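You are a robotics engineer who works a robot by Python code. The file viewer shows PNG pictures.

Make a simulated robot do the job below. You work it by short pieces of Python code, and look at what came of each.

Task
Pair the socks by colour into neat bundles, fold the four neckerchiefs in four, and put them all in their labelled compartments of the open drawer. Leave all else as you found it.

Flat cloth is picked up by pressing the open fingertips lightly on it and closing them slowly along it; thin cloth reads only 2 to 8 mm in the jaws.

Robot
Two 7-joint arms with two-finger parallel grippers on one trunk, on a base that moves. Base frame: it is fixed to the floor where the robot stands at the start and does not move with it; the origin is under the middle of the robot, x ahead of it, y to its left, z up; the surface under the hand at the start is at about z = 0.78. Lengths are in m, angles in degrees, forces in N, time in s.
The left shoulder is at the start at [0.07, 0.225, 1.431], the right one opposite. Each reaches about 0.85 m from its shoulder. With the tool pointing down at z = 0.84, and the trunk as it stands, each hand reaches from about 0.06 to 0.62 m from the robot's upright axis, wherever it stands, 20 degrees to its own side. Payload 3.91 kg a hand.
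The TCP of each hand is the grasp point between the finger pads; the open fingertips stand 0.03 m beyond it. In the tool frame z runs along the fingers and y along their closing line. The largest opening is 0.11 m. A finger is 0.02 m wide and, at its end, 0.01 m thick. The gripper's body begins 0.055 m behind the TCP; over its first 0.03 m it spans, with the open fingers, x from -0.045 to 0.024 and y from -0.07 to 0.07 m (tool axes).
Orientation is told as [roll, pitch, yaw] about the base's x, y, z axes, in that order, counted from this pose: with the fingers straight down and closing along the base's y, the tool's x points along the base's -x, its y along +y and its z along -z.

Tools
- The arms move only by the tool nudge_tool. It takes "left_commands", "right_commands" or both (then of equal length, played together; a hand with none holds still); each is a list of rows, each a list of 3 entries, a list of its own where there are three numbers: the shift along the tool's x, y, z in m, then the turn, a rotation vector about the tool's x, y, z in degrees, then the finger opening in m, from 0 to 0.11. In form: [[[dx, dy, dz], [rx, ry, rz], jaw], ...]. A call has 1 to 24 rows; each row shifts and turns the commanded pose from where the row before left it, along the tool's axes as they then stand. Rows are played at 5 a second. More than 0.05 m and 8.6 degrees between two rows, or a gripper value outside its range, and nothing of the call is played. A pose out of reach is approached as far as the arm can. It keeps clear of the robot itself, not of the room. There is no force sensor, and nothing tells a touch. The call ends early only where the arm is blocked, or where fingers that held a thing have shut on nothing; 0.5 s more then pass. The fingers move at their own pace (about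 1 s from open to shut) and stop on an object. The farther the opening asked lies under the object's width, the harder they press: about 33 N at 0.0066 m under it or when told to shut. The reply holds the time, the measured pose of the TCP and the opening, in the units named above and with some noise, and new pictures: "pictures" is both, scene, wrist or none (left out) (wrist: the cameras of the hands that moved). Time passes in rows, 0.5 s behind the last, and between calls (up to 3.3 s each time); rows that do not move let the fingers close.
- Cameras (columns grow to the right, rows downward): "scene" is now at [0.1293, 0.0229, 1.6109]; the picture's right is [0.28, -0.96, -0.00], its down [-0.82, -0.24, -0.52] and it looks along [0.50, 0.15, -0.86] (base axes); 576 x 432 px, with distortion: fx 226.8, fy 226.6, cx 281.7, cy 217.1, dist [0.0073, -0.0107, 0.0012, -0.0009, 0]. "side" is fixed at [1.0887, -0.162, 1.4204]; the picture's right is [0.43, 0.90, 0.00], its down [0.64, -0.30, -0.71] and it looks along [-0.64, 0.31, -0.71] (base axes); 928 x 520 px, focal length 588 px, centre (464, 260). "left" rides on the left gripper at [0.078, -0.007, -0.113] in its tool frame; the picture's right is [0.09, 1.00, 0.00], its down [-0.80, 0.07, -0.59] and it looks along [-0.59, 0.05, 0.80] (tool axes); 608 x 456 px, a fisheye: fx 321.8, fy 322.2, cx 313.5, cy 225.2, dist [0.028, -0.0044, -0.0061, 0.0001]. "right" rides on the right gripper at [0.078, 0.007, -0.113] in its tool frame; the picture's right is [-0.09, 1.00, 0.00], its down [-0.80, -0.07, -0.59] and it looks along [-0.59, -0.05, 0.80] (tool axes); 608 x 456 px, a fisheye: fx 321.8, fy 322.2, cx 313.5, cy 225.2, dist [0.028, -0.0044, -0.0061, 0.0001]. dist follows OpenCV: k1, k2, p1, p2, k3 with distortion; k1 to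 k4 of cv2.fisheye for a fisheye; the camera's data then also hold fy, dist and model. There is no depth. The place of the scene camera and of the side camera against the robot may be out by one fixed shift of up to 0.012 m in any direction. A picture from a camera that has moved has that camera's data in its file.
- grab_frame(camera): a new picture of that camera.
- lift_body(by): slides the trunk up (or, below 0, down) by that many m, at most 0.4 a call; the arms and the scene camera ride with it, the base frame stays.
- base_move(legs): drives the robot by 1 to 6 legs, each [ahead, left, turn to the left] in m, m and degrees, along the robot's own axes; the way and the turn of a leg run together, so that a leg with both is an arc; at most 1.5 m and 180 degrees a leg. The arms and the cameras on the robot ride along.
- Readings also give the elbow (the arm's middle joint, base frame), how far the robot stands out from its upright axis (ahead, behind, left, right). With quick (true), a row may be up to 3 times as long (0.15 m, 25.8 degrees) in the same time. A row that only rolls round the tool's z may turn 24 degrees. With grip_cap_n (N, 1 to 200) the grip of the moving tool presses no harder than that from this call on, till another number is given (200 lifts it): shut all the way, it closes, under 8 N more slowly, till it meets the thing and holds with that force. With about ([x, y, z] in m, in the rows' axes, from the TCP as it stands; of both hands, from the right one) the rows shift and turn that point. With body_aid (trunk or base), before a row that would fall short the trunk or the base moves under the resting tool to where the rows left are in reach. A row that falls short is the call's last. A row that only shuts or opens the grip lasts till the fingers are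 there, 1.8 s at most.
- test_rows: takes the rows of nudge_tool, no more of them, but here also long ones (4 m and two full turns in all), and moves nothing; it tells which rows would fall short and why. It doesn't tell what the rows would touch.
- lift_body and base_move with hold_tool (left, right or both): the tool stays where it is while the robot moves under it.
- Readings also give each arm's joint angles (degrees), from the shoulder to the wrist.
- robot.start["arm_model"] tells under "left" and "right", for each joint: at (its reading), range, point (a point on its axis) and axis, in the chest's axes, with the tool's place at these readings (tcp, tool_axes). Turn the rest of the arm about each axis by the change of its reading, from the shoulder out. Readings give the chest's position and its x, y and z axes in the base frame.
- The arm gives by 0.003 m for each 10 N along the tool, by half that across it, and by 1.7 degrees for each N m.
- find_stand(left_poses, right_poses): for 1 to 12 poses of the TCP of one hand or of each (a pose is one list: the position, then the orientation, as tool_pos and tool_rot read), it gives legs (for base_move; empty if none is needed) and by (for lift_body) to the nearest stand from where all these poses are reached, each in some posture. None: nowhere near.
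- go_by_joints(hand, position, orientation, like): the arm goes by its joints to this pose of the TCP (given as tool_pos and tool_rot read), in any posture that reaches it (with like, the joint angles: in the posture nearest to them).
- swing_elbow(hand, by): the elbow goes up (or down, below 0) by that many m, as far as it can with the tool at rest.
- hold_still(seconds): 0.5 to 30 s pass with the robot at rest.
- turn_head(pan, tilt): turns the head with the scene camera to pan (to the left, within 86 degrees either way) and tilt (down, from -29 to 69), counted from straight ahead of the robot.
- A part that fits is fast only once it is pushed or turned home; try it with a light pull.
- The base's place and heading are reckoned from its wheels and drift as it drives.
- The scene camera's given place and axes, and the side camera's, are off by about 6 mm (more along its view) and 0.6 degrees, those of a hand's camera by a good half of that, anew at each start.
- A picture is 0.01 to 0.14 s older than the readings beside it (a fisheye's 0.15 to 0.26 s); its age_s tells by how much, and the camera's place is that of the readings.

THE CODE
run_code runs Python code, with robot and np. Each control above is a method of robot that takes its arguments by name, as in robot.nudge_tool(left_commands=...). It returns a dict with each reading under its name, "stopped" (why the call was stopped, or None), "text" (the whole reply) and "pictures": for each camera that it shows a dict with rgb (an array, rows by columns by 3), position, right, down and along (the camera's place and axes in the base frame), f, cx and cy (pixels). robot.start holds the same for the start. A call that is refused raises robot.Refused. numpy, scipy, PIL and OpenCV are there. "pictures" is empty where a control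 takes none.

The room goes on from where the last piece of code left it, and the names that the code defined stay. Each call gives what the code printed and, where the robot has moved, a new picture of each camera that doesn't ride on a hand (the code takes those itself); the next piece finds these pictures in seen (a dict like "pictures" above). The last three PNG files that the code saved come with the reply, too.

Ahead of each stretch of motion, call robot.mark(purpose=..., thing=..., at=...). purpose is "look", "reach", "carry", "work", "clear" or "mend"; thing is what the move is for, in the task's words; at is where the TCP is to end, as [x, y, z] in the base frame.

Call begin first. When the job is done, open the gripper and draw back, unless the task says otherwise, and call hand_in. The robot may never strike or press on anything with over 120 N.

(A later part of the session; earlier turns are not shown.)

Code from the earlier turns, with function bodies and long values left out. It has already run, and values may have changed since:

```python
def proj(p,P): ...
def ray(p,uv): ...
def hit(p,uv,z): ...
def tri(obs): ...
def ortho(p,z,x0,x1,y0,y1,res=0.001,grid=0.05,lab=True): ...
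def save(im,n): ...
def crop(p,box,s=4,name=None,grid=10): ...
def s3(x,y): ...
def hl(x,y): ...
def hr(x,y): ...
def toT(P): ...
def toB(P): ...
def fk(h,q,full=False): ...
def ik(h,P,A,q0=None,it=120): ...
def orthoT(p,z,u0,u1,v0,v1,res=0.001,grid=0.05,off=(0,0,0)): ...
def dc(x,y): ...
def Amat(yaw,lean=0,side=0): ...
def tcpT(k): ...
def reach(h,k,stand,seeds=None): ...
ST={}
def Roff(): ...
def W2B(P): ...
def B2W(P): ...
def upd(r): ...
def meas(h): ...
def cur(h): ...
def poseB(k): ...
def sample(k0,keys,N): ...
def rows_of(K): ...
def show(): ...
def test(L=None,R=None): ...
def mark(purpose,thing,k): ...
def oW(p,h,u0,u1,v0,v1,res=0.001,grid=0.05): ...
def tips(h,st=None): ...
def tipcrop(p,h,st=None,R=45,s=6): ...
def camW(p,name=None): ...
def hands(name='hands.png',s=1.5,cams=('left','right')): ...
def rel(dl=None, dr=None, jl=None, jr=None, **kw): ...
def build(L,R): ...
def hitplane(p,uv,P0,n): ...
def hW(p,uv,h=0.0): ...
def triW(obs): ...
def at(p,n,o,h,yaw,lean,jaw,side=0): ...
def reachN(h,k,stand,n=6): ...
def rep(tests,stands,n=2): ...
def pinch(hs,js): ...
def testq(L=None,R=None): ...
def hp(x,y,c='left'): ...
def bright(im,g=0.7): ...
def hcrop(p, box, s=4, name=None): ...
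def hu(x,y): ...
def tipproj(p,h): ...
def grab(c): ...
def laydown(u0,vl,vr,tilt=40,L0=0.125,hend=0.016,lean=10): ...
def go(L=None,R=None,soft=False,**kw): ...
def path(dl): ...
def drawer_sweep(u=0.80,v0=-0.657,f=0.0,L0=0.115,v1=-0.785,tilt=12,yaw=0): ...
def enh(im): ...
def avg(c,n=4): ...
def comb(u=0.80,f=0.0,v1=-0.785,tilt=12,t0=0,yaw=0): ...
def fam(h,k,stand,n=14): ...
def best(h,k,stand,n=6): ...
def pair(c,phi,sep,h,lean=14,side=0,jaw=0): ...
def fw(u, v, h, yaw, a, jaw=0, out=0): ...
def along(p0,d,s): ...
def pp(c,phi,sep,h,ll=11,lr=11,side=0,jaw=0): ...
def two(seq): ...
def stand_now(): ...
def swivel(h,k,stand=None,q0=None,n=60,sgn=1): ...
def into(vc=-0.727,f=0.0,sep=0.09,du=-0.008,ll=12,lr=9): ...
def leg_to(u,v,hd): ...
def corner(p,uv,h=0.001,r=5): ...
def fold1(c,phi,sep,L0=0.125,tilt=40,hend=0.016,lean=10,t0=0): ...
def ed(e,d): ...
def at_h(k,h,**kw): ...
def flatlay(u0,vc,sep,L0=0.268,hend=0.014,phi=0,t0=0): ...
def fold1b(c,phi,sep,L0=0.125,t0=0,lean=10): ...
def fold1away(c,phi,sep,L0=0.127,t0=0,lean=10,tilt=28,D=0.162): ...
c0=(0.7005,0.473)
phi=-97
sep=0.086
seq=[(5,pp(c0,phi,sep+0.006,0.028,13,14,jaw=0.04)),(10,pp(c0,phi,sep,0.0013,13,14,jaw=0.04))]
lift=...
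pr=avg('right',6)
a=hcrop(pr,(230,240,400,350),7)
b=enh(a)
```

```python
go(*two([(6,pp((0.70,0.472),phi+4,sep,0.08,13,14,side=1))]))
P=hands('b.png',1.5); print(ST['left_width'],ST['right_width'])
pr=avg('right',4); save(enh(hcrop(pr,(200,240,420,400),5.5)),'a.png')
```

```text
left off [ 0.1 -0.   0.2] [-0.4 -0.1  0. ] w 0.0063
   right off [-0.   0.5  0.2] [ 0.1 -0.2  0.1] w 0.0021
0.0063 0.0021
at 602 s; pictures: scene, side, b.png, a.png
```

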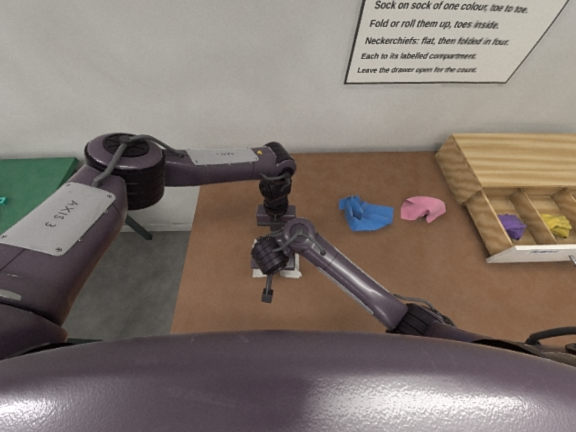

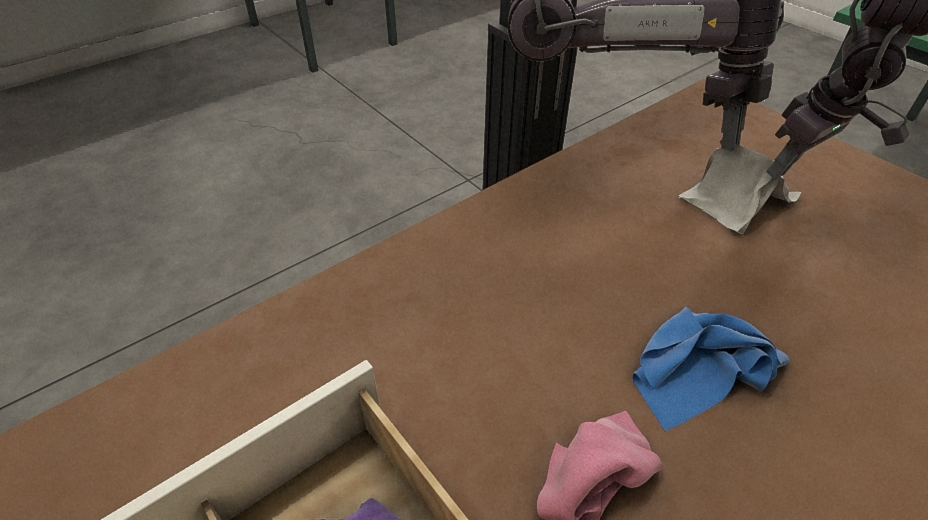

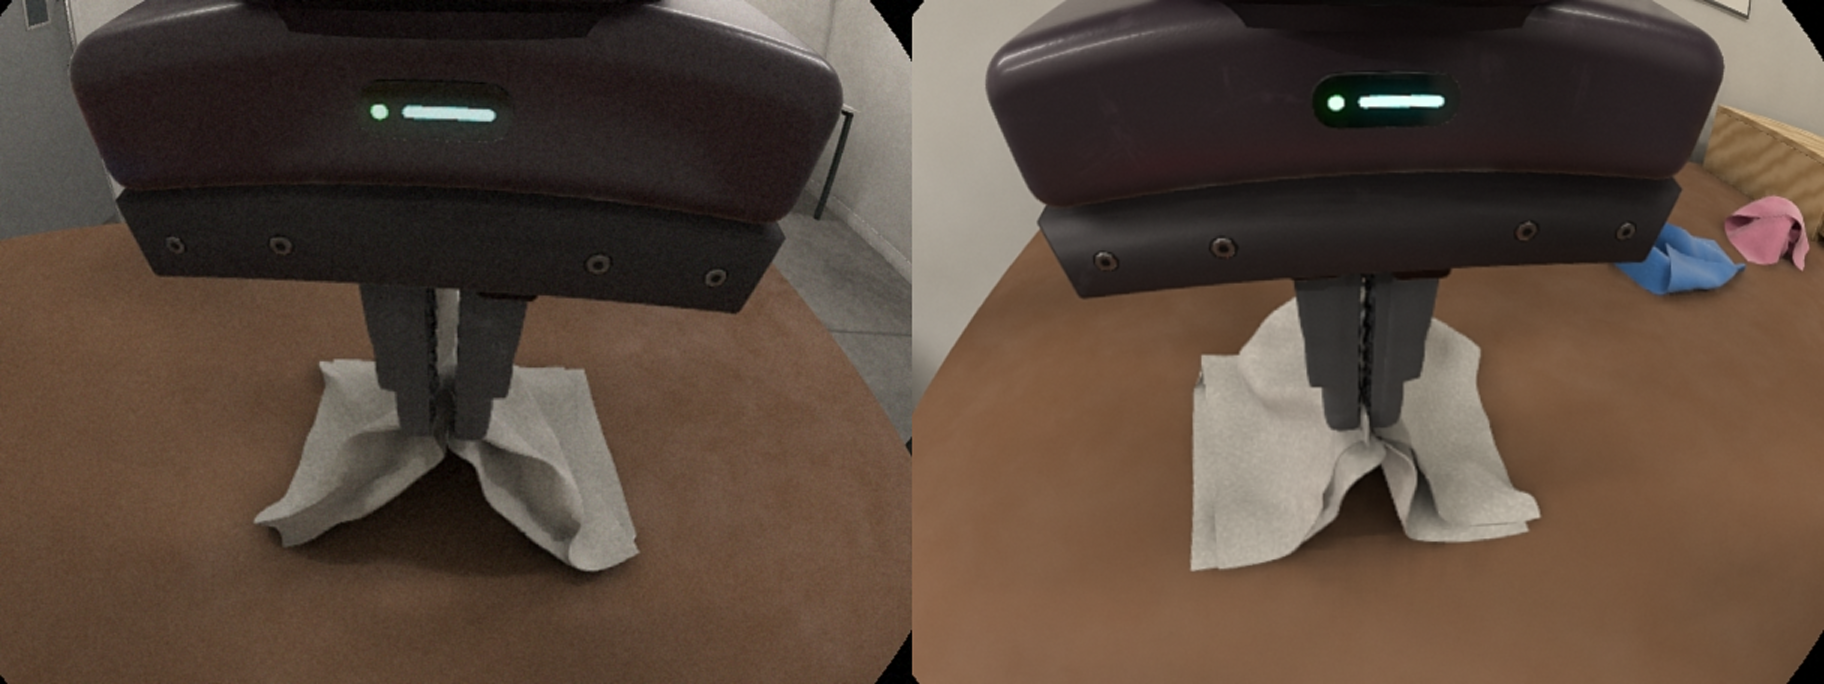

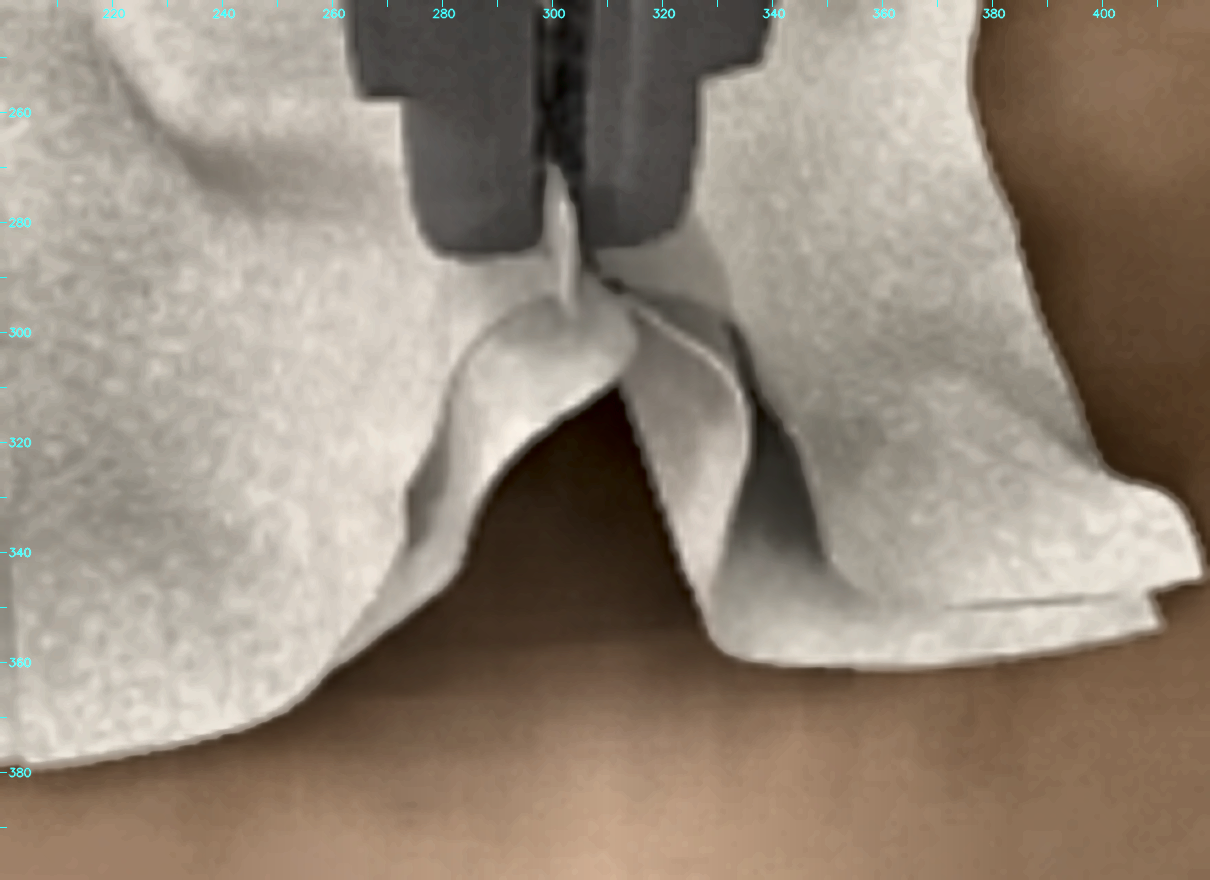

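```python
show()
lift=[(6,pp((0.705,0.465),-76,sep,0.135,13,14,side=5)),(13,pp((0.705,0.44),-40,sep,0.168,13,12,side=11)),(21,pp((0.70,0.40),-3,sep,0.18,13,12,side=15))]
t_=testq(*two(lift)); print(t_); assert t_.startswith('every')
go(*two(lift)); show()
P=hands('a.png',1.3)
s=avg('side',3); save(bright(crop(s,(620,40,860,280),3.6,grid=10),0.8),'b.png')
```

```text
left uvh [0.7431 0.4697 0.0802] ypr [-183.4   12.9    1. ] w 0.0063 q [75.3, 2.9, -111.8, 61.3, -69.4, 8.8, -32.7]
right uvh [0.657  0.4748 0.0802] ypr [-2.9 13.8 -0.9] w 0.0021 q [12.3, 7.9, -47.7, 95.0, -74.6, -86.8, 125.1]
t 602.3 base [0.294 0.462] -0.6 chest z 1.3625 stopped None
every row is in reach
   left off [0.2 0.5 0.3] [ 0.2  0.5 -0.3] w 0.0032
   right off [-0.3  0.5 -0.2] [ 0.  -0.  -0.1] w 0.0021
left uvh [0.7024 0.4434 0.1803] ypr [-92.8  13.5  14.7] w 0.0032 q [65.6, 27.2, -88.6, 110.6, -69.4, -35.1, 72.6]
right uvh [0.6974 0.3575 0.1798] ypr [ 87.   12.  -15.1] w 0.0021 q [-18.6, -9.4, -6.4, 125.6, -22.6, -91.4, -61.7]
t 608.5 base [0.294 0.462] -0.6 chest z 1.3622 stopped None
at 609 s; pictures: scene, side, a.png, b.png
```

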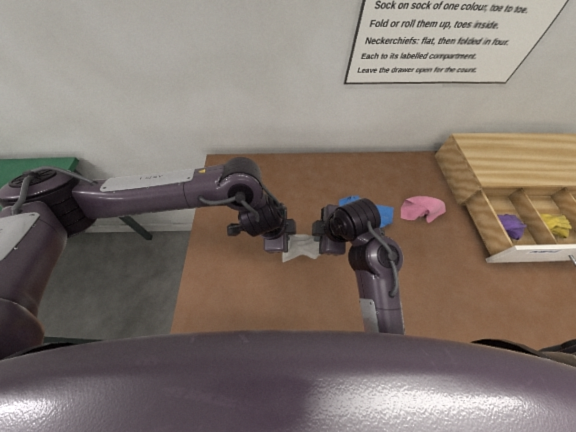

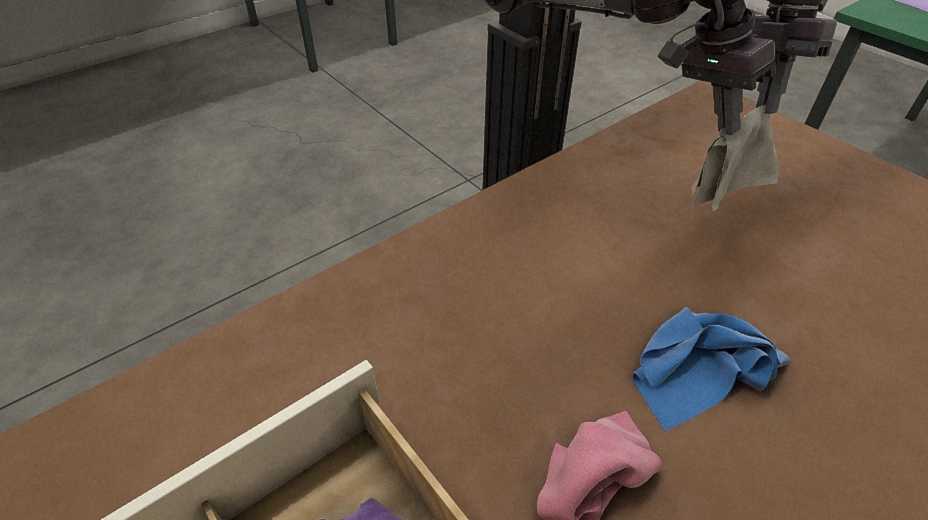

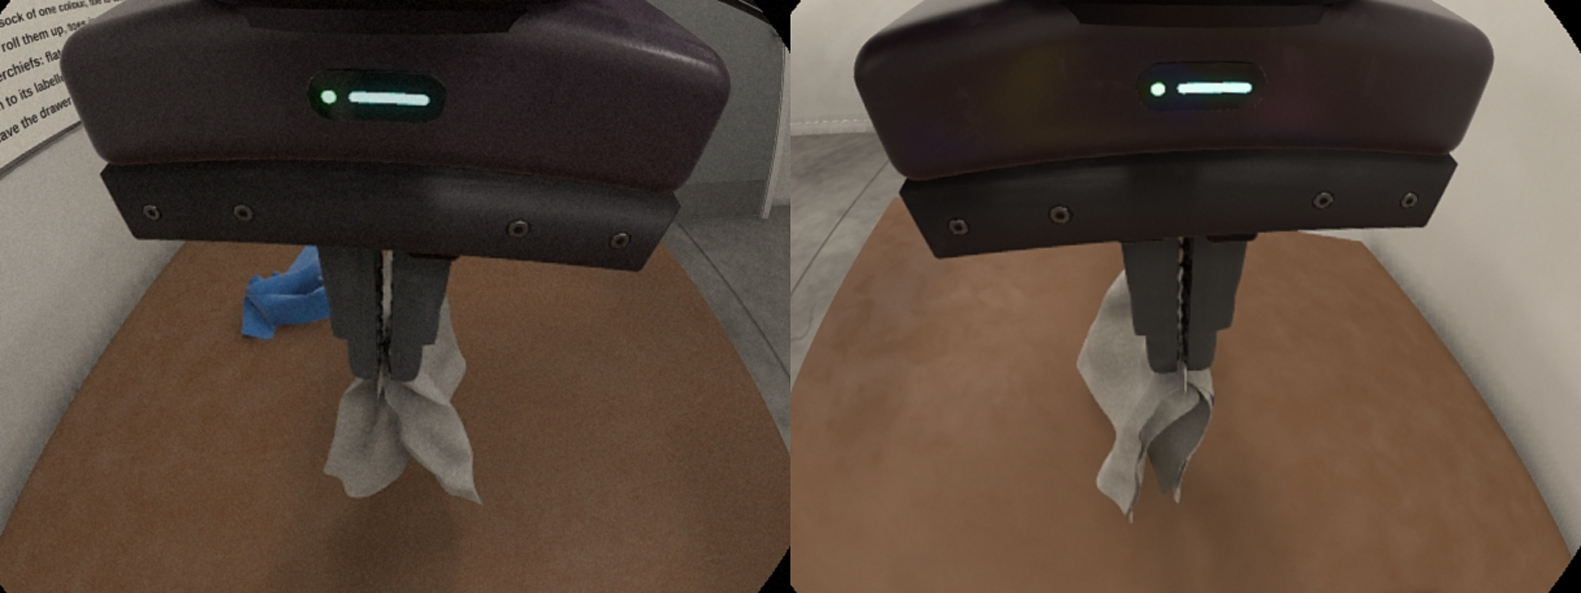

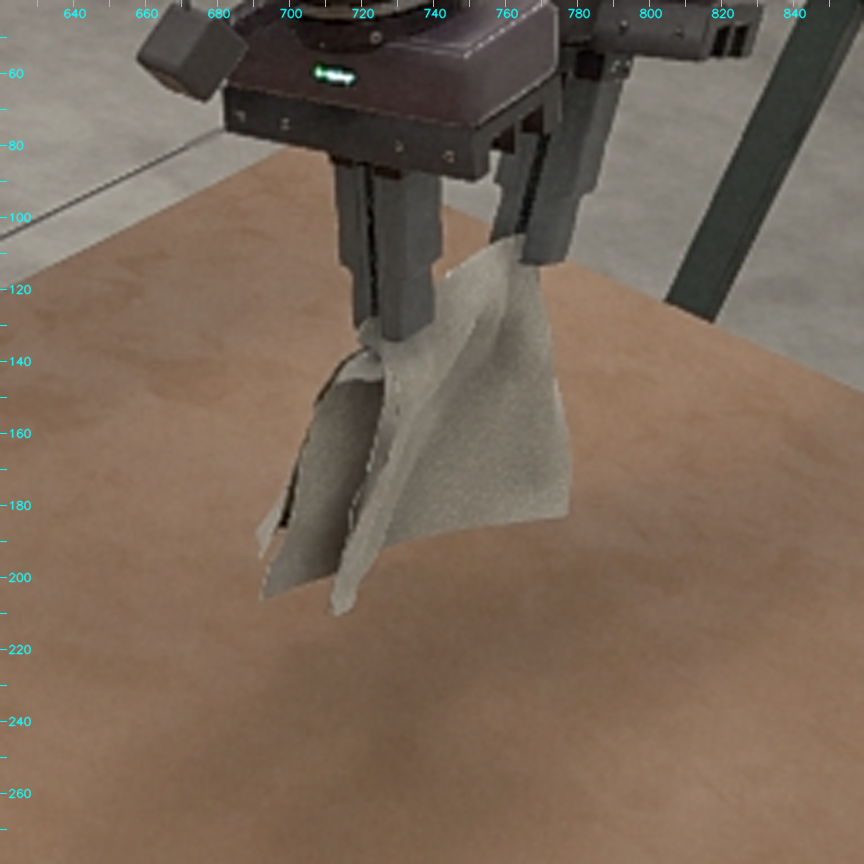

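```python
def virt(keys,stand):
    u1,v1,h1=stand[:3]; u0,v0,h0,_=stand_now(); a=np.radians(h0-h1); Rm=np.array([[np.cos(a),-np.sin(a)],[np.sin(a),np.cos(a)]])
    out=[]
    for t,k in keys:
        p=Rm@(np.array(k[:2])-[u1,v1])+[u0,v0]; out.append((t,(p[0],p[1],k[2],k[3]+h0-h1,*k[4:])))
    return out
for stand in [(0.266,-0.59,-8.4),(0.266,-0.60,-6),(0.275,-0.60,-8)]:
    L,R=into(f=0.008,sep=0.086,ll=13,lr=12); print(stand,testq(virt(L,stand),virt(R,stand)))
    L,R=into(f=0.008,sep=0.086,ll=16,lr=9); print(stand,testq(virt(L,stand),virt(R,stand)))
```

```text
(0.266, -0.59, -8.4) right hand would fall short: row 14, 15, 16, 17, 18, 19, 20, 21, 22, 23 (row 14: the arm would meet the robot's body; short by 0.011 m and 1.0 degrees; another posture of the arm reaches the last pose; with body_aid the robot look
(0.266, -0.59, -8.4) right hand would fall short: row 15, 16, 17, 18, 19, 20, 21, 22, 23 (row 15: the arm would meet the robot's body; short by 0.009 m and 0.0 degrees; another posture of the arm reaches the last pose; with body_aid the robot looks fo
(0.266, -0.6, -6) right hand would fall short: row 15, 16, 17, 18, 19, 20, 21, 22, 23 (row 15: the arm would meet the robot's body; short by 0.01 m and 0.0 degrees; another posture of the arm reaches the last pose; with body_aid the robot looks for
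(0.266, -0.6, -6) right hand would fall short: row 16, 17, 18, 19, 20, 21, 22, 23 (row 16: the arm would meet the robot's body; short by 0.01 m and 0.0 degrees; another posture of the arm reaches the last pose; with body_aid the robot looks for a p
(0.275, -0.6, -8) right hand would fall short: row 15, 16, 17, 18, 19, 20, 21, 22, 23 (row 15: the arm would meet the robot's body; short by 0.01 m and 0.0 degrees; another posture of the arm reaches the last pose; with body_aid the robot looks for
(0.275, -0.6, -8) right hand would fall short: row 15, 16, 17, 18, 19, 20, 21, 22, 23 (row 15: the arm would meet the robot's body; short by 0.01 m and 0.0 degrees; another posture of the arm reaches the last pose; with body_aid the robot looks for
at 609 s; pictures: scene, side
```

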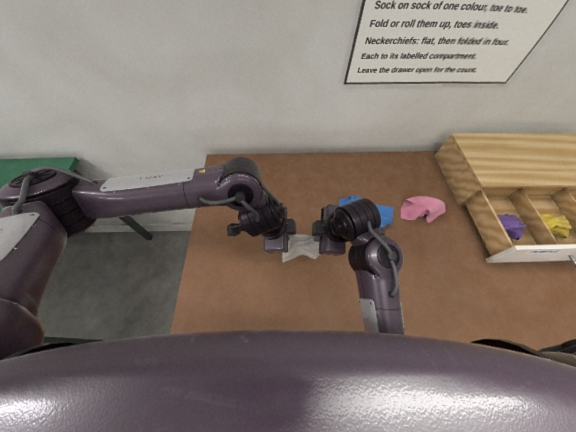

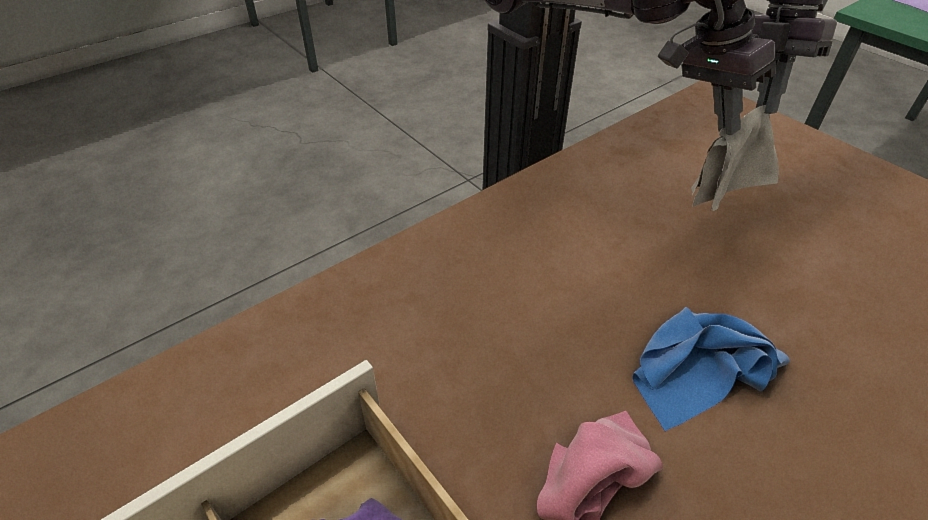

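```python
for cc,hh,sd,lr in (((0.70,0.40),0.18,30,12),((0.74,0.40),0.17,30,12),((0.78,0.40),0.16,22,12)):
    k=pp(cc,-3,sep,hh,13,lr,side=sd)[1]; print(cc,hh,sd)
    o=swivel('right',k,n=56,sgn=-1)
    for el,q in o[::6]: print('  ',el,q)
for stand in [(0.28,-0.55,-8),(0.28,-0.54,-10),(0.29,-0.56,-4),(0.29,-0.53,-8)]:
    L,R=into(f=0.008,sep=0.086,ll=17,lr=8); print(stand,testq(virt(L,stand),virt(R,stand))[:150])
```

```text
(0.7, 0.4) 0.18 30
   [0.29 0.13 0.31] [-20.  22. -23. 130. -10. -71. -42.]
   [0.33 0.09 0.32] [-12.  31. -25. 129. -30. -70. -14.]
   [0.38 0.05 0.35] [  1.  41. -34. 128. -44. -66.  12.]
   [0.44 0.02 0.39] [ 20.  50. -53. 128. -49. -62.  32.]
   [0.5  0.   0.44] [ 43.  54. -76. 128. -48. -57.  47.]
   [0.54 0.01 0.5 ] [  66.   52. -101.  128.  -45.  -54.   59.]
   [0.59 0.04 0.56] [  87.   44. -124.  128.  -39.  -49.   71.]
   [0.63 0.1  0.64] [ 105.   28. -143.  129.  -30.  -45.   87.]
   [0.64 0.21 0.7 ] [ 117.    5. -157.  129.  -18.  -41.  104.]
   [0.61 0.34 0.73] [ 124.  -20. -167.  130.   -4.  -39.  121.]
(0.74, 0.4) 0.17 30
   [0.31 0.17 0.29] [-15.  14. -19. 122. -13. -71. -46.]
   [0.29 0.22 0.29] [-18.   5. -20. 122.   9. -71. -73.]
   [0.28 0.27 0.3 ] [ -20.   -5.  -20.  122.   29.  -70. -101.]
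   [0.29 0.35 0.32] [ -21.  -21.  -17.  121.   44.  -65. -129.]
   [0.31 0.44 0.37] [ -21.  -42.   -8.  120.   49.  -58. -155.]
   [0.35 0.51 0.45] [ -16.  -65.    8.  121.   45.  -50. -175.]
   [0.39 0.53 0.51] [   3.  -77.   32.  121.   40.  -46. -186.]
   [0.41 0.53 0.53] [  26.  -81.   58.  121.   38.  -45. -191.]
   [0.42 0.53 0.55] [  51.  -82.   84.  121.   36.  -44. -193.]
   [0.43 0.53 0.56] [  75.  -81.  110.  121.   34.  -43. -196.]
(0.78, 0.4) 0.16 22
   [0.35 0.26 0.28] [ -7.  -4.  -8. 111. -20. -81. -58.]
   [0.37 0.24 0.28] [ -3.  -1.  -5. 109. -46. -80. -33.]
   [0.4  0.21 0.29] [  3.   6.  -8. 106. -67. -76.  -7.]
   [0.44 0.13 0.31] [ 12.  21. -22. 105. -74. -65.  17.]
   [0.49 0.07 0.36] [ 27.  35. -43. 106. -69. -52.  33.]
   [0.53 0.04 0.43] [ 45.  43. -67. 107. -61. -43.  44.]
   [0.57 0.03 0.49] [ 66.  45. -92. 108. -53. -35.  54.]
   [0.6  0.05 0.56] [  86.   40. -117.  110.  -43.  -28.   65.]
   [0.63 0.1  0.63] [ 103.   29. -139.  111.  -30.  -22.   77.]
   [0.64 0.19 0.69] [ 114.   10. -157.  112.  -14.  -18.   92.]
(0.28, -0.55, -8) every row is in reach
(0.28, -0.54, -10) every row is in reach
(0.29, -0.56, -4) every row is in reach
(0.29, -0.53, -8) every row is in reach
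at 609 s; pictures: scene, side
```

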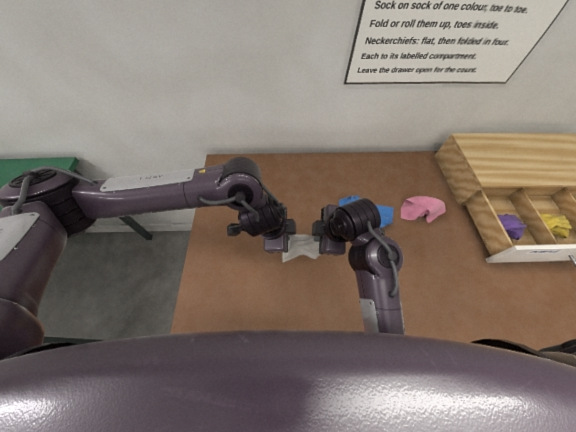

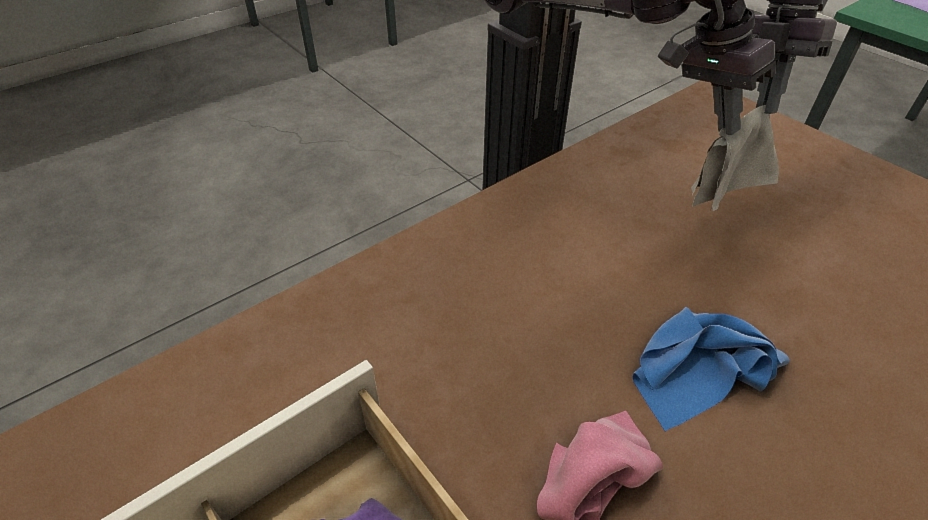

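```python
mark('carry','white neckerchief',(0.82,-0.77,0.058,90,8,0,0))
seq=[(7,pp((0.69,0.345),4,sep,0.182,16,9,side=15))]
t_=testq(*two(seq)); print(t_); assert t_.startswith('every')
go(*two(seq))
u0,v0,h0,_=stand_now()
# back off from the table's things first, then along the table, then in to the drawer
def rot2(d,a): a=np.radians(a); return np.array([[np.cos(a),np.sin(a)],[-np.sin(a),np.cos(a)]])@np.array(d)
l1=rot2([0.19-u0,-0.02-v0],h0); l2=rot2([0.0,-0.525],h0)
legs=[[float(l1[0]),float(l1[1]),0],[float(l2[0]),float(l2[1]),0],[0.09,0,-8-h0]]
print(legs)
r=upd(robot.base_move(legs=legs)); print(r['stopped']); show()
pl=avg('left',3); pr=avg('right',3)
a=oW(pl,0.022,0.64,0.96,-0.88,-0.58,0.0006,0.02); b=oW(pr,0.022,0.64,0.96,-0.88,-0.58,0.0006,0.02)
a2=oW(pl,0.130,0.64,0.96,-0.88,-0.58,0.0006,0.02); b2=oW(pr,0.130,0.64,0.96,-0.88,-0.58,0.0006,0.02)
save(bright(np.vstack([np.hstack([a,b]),np.hstack([a2,b2])])),'a.png')
P=hands('b.png',1.3)
```

```text
every row is in reach
   left off [-0.6 -0.5 -0. ] [ 0.1 -0.2  0.3] w 0.0032
   right off [ 0.2 -0.7  0.6] [0.  0.  0.2] w 0.0021
[[-0.09927445403352766, -0.4828278946997515, 0], [0.005497686661029039, -0.5249712139168939, 0], [0.09, 0, np.float64(-7.4)]]
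None
left uvh [ 0.6678 -0.6919  0.1816] ypr [-93.   15.7  15.3] w 0.0032 q [64.9, 16.3, -89.7, 106.7, -72.0, -40.8, 86.8]
right uvh [ 0.6636 -0.7783  0.1826] ypr [ 86.7   9.  -14.8] w 0.0021 q [-18.9, -6.8, -5.8, 128.0, 9.9, -95.0, -100.6]
t 619.9 base [ 0.293 -0.571] -7.4 chest z 1.3625 stopped None
at 621 s; pictures: scene, side, a.png, b.png
```

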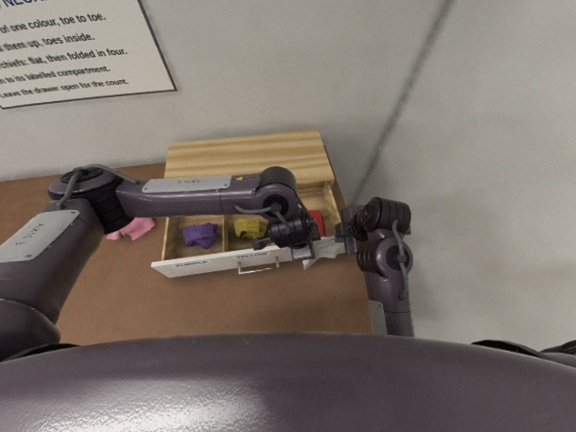

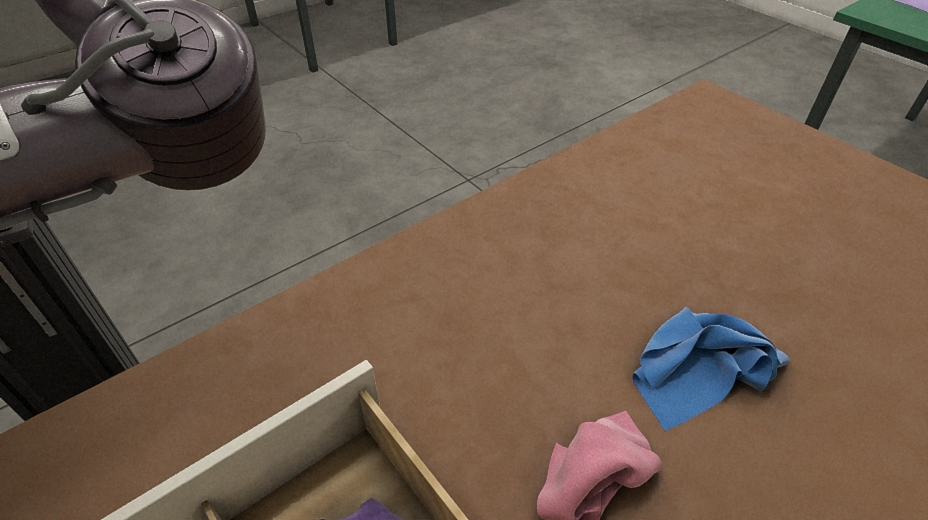

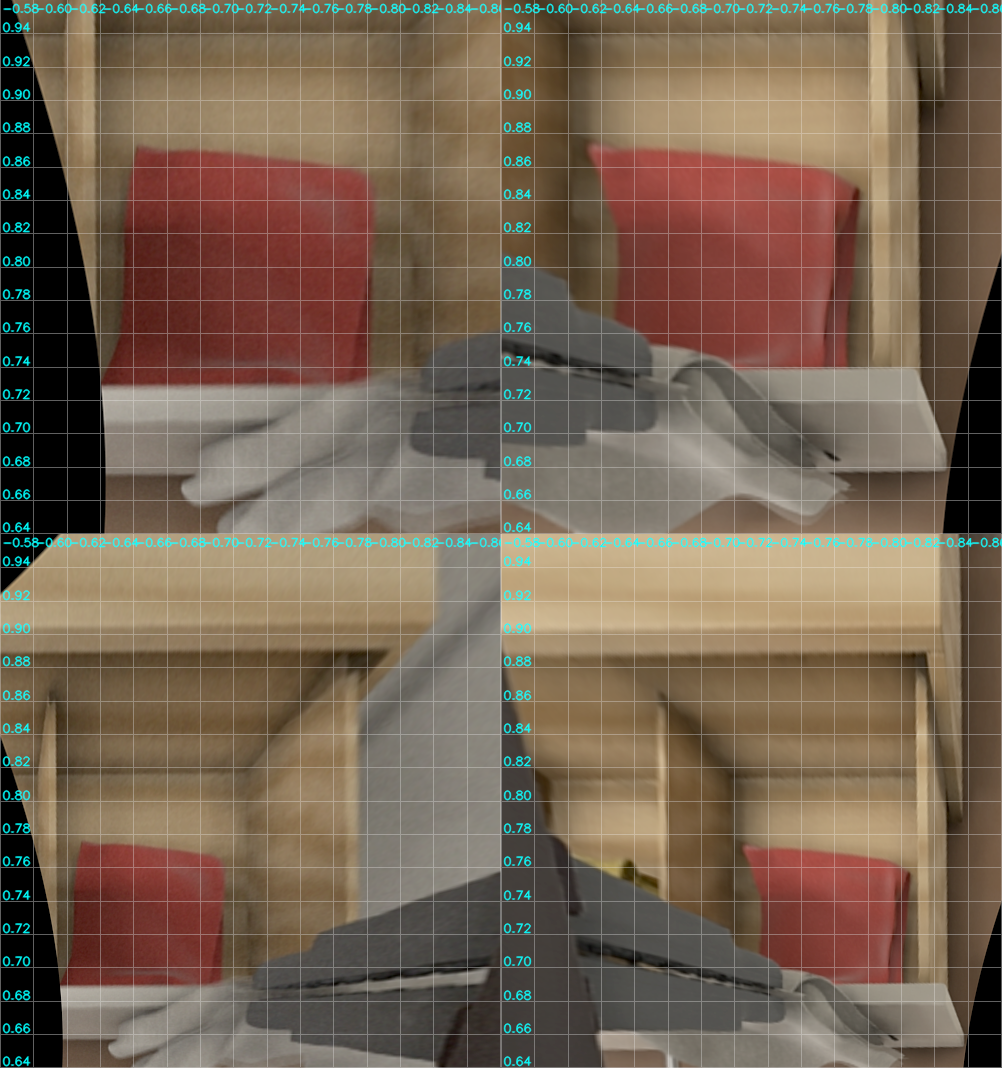

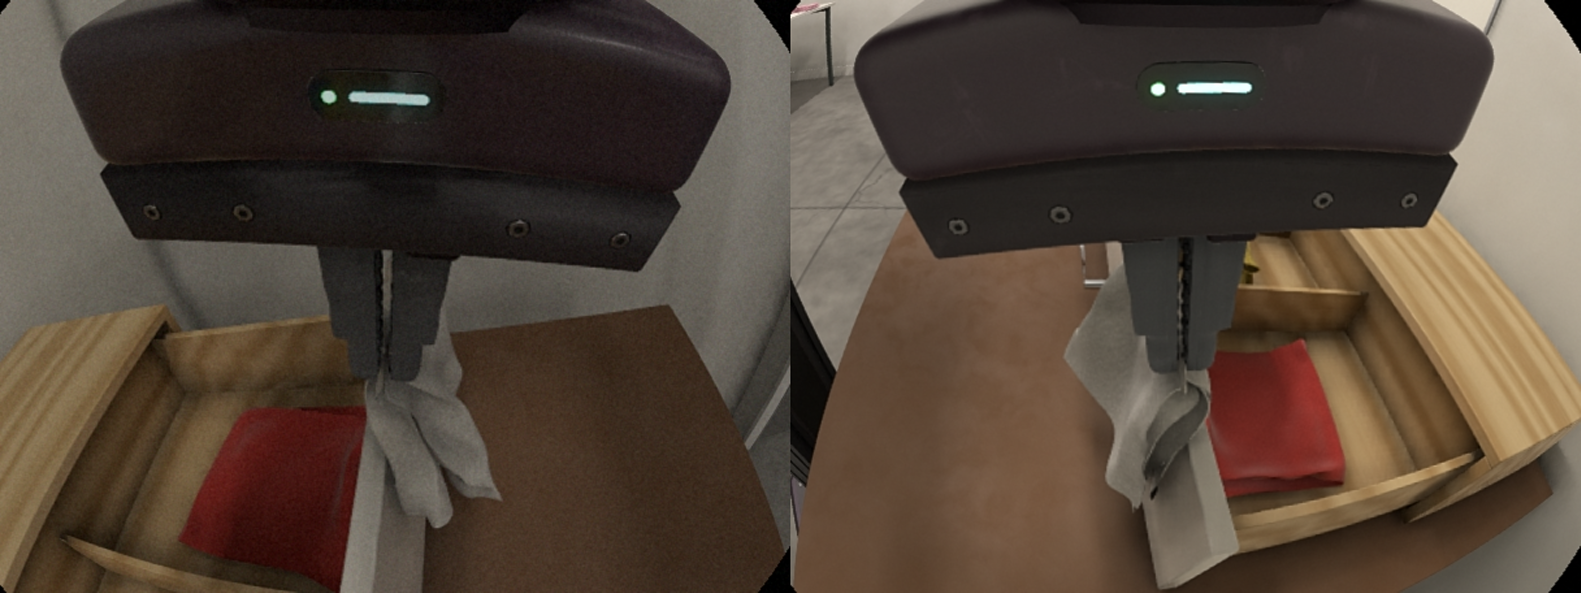

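```python
L,R=into(vc=-0.728,f=0.008,sep=0.086,du=-0.002,ll=16,lr=8); t_=testq(L,R); print(t_)
assert t_.startswith('every')
go(L,R,soft=True); show()
P=hands('a.png',1.5)
```

```text
every row is in reach
   left off [-0.1 -0.4 -0.5] [ 0.  -0.1  0.2] w 0.0032
   right off [0.5 0.4 0.5] [ 0.1  0.1 -0.3] w 0.0021
left uvh [ 0.8269 -0.6854  0.0575] ypr [-90.   15.9   0.2] w 0.0032 q [62.5, 3.2, -89.9, 45.9, -57.1, -7.4, 44.1]
right uvh [ 0.8275 -0.7706  0.0585] ypr [90.1  8.1 -0.3] w 0.0021 q [21.6, -8.9, 0.0, 65.8, 5.0, -87.7, -99.2]
t 626.0 base [ 0.293 -0.571] -7.4 chest z 1.3625 stopped None
at 626 s; pictures: scene, side, a.png
```

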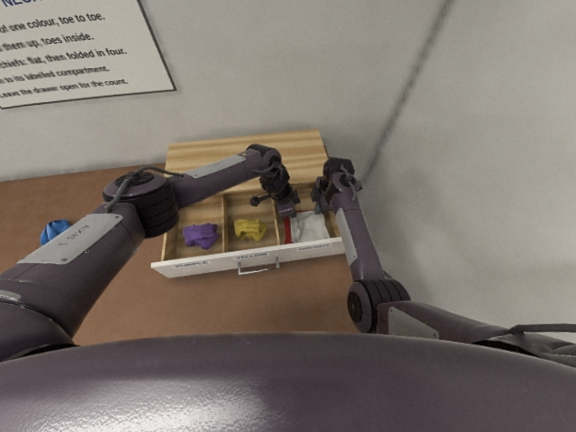

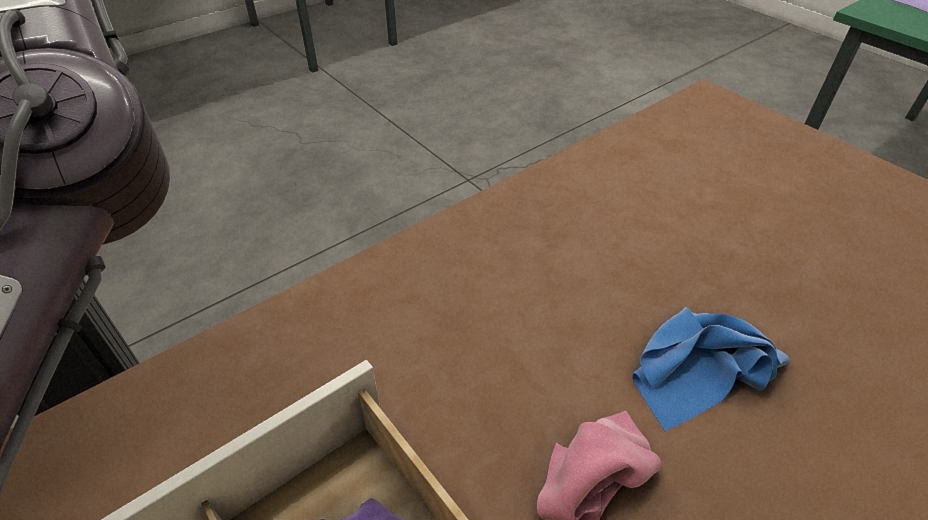

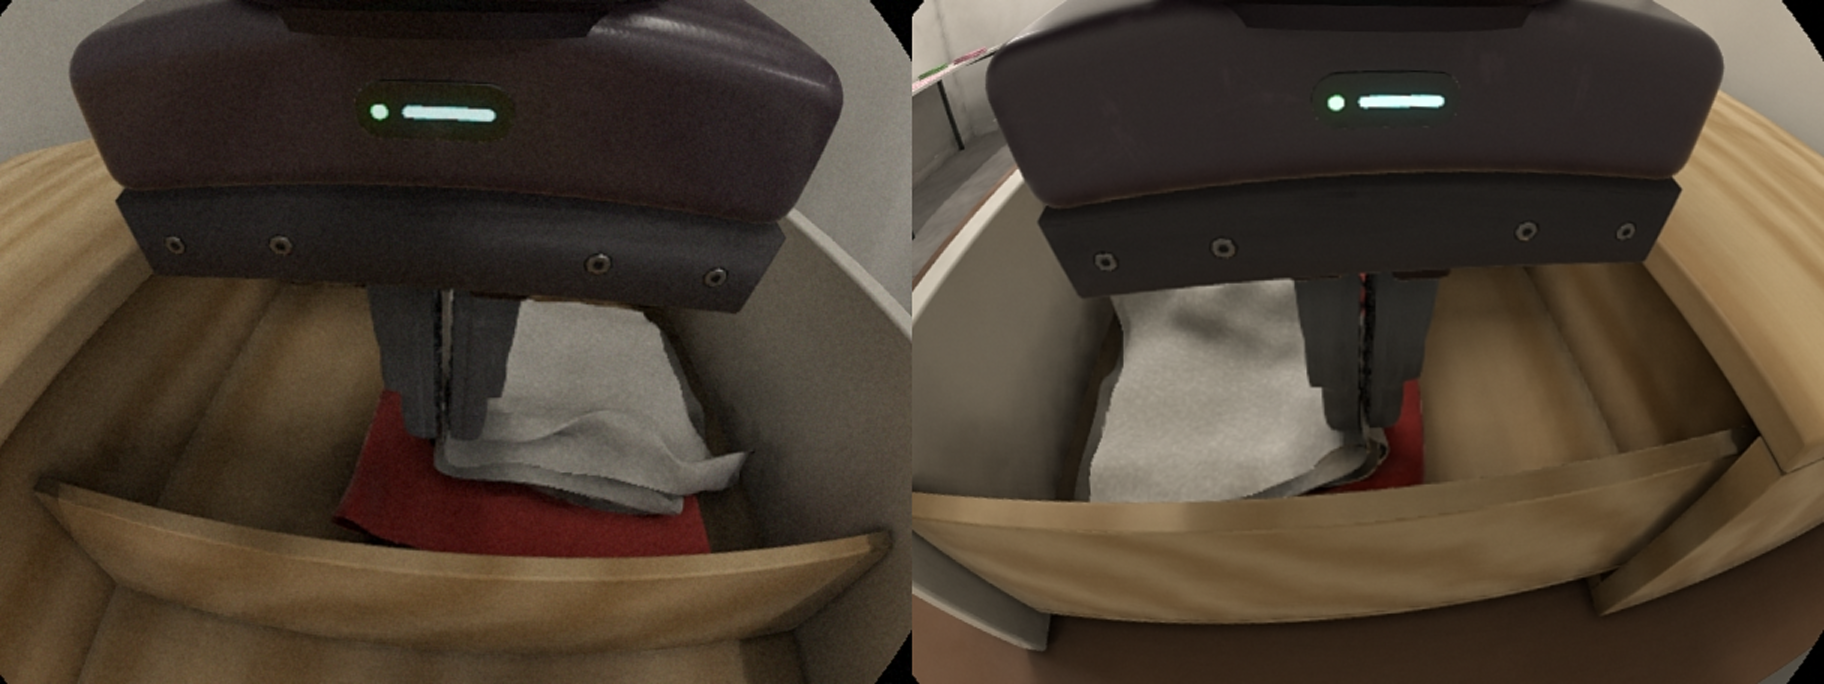

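```python
mark('clear','white neckerchief',(0.78,-0.78,0.17,90,7,0,0.04))
vc=-0.728
L,R=two([(1,pp((0.829,vc),0,sep,0.057,16,8,jaw=0.012)),(4,pp((0.83,vc),0,sep,0.059,16,8,jaw=0.036)),(8,pp((0.835,vc),0,sep+0.004,0.092,15,8,side=2,jaw=0.04)),(15,pp((0.79,vc),0,sep+0.02,0.165,12,6,side=10,jaw=0.04))])
t_=testq(L,R); print(t_); assert t_.startswith('every'); go(L,R); show()
pl=avg('left',3); pr=avg('right',3)
a=hcrop(pl,(140,170,480,450),2.6); b=hcrop(pr,(140,170,480,450),2.6); save(np.hstack([a,b]),'a.png')
a=oW(pl,0.034,0.67,0.91,-0.85,-0.61,0.0004,0.02); b=oW(pr,0.034,0.67,0.91,-0.85,-0.61,0.0004,0.02); save(bright(np.hstack([a,b])),'b.png')
```

```text
every row is in reach
   left off [-0.  -0.   0.6] [ 0.   0.2 -0.2] w 0.0402
   right off [-0.   0.3 -0.7] [-0.3  0.1  0.3] w 0.0412
left uvh [ 0.79   -0.675   0.1656] ypr [-90.   12.2   9.8] w 0.0402 q [69.1, 15.2, -86.6, 82.0, -68.6, -24.9, 67.7]
right uvh [ 0.79   -0.7807  0.1643] ypr [89.7  6.1 -9.7] w 0.0412 q [8.7, -6.5, -4.5, 98.7, 4.5, -98.2, -96.2]
t 630.4 base [ 0.293 -0.571] -7.4 chest z 1.3627 stopped None
at 630 s; pictures: scene, side, a.png, b.png
```

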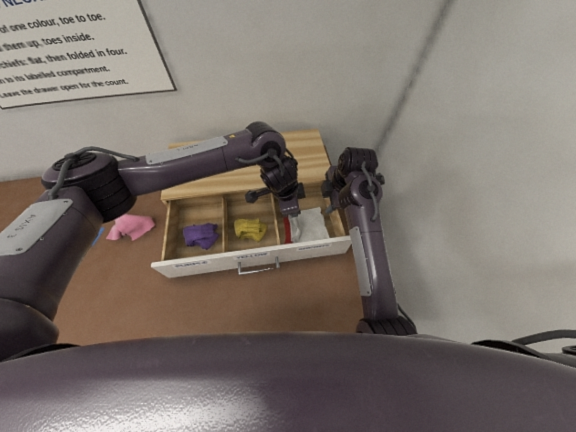

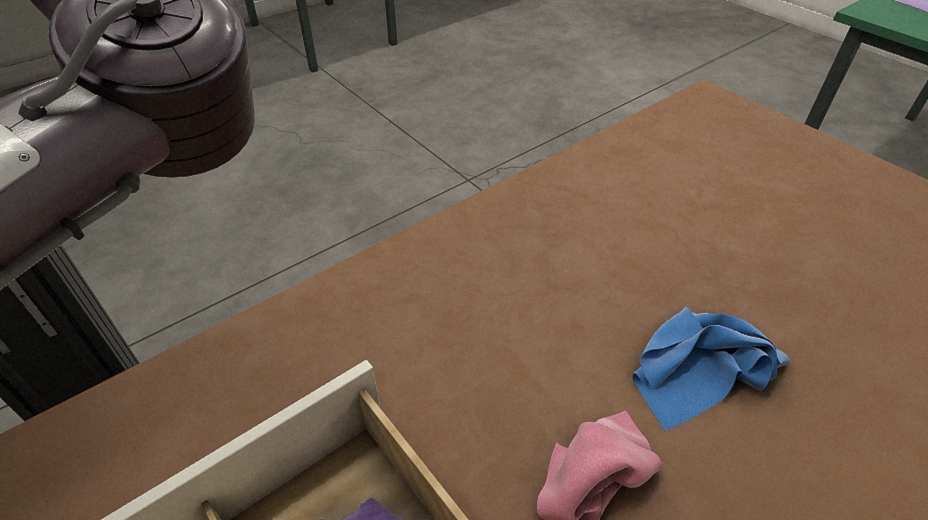

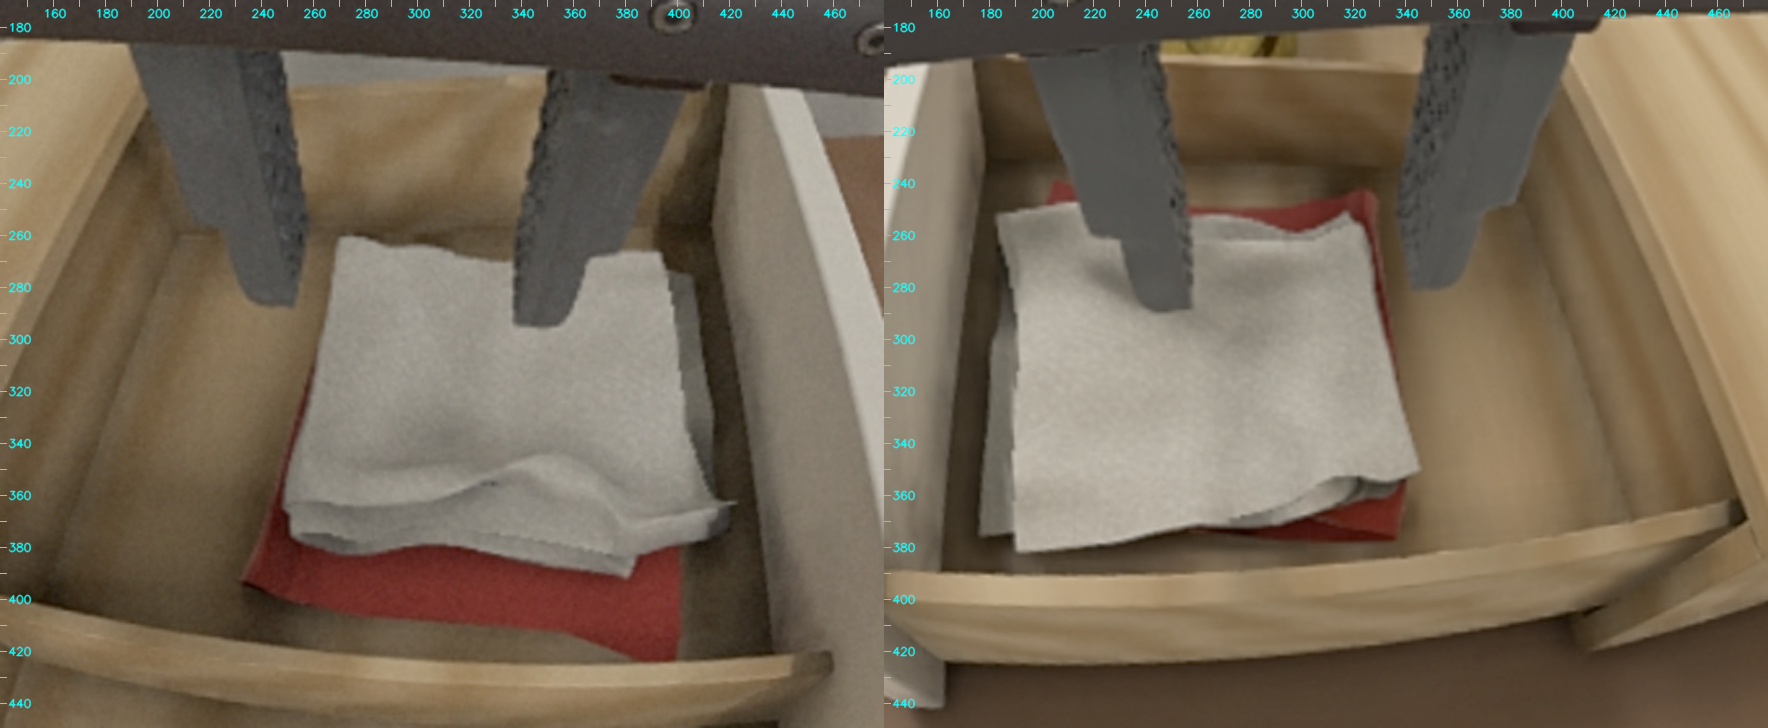

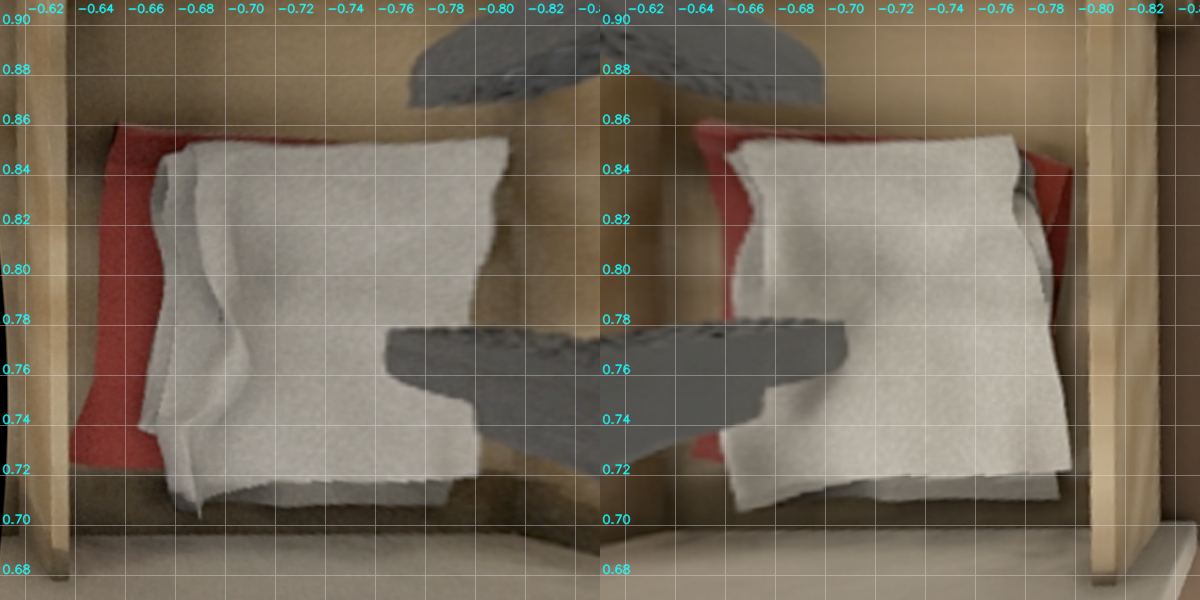

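```python
mark('reach','blue neckerchief',(0.88,0.02,0.002,90,10,0,0.03))
r=upd(robot.base_move(legs=[leg_to(0.29,0.09,0)])); print(r['stopped']); show()
pl=avg('left',5); pr=avg('right',5); s=avg('side',5); c=avg('scene',5)
save(enh(crop(s,(520,295,800,520),4.5)),'a.png')
a=enh(hcrop(pl,(60,160,460,456),2.3)); b=enh(hcrop(pr,(160,160,560,456),2.3)); save(np.hstack([a,b]),'b.png')
```

```text
None
left uvh [0.79   0.0614 0.1655] ypr [-81.8  12.2   9.7] w 0.0402 q [69.1, 15.3, -86.6, 82.0, -68.6, -24.8, 67.6]
right uvh [ 0.8048 -0.0436  0.1642] ypr [98.   6.2 -9.7] w 0.0412 q [8.7, -6.5, -4.5, 98.8, 4.5, -98.3, -96.1]
t 634.5 base [0.283 0.093] 0.7 chest z 1.3627 stopped None
at 634 s; pictures: scene, side, a.png, b.png
```

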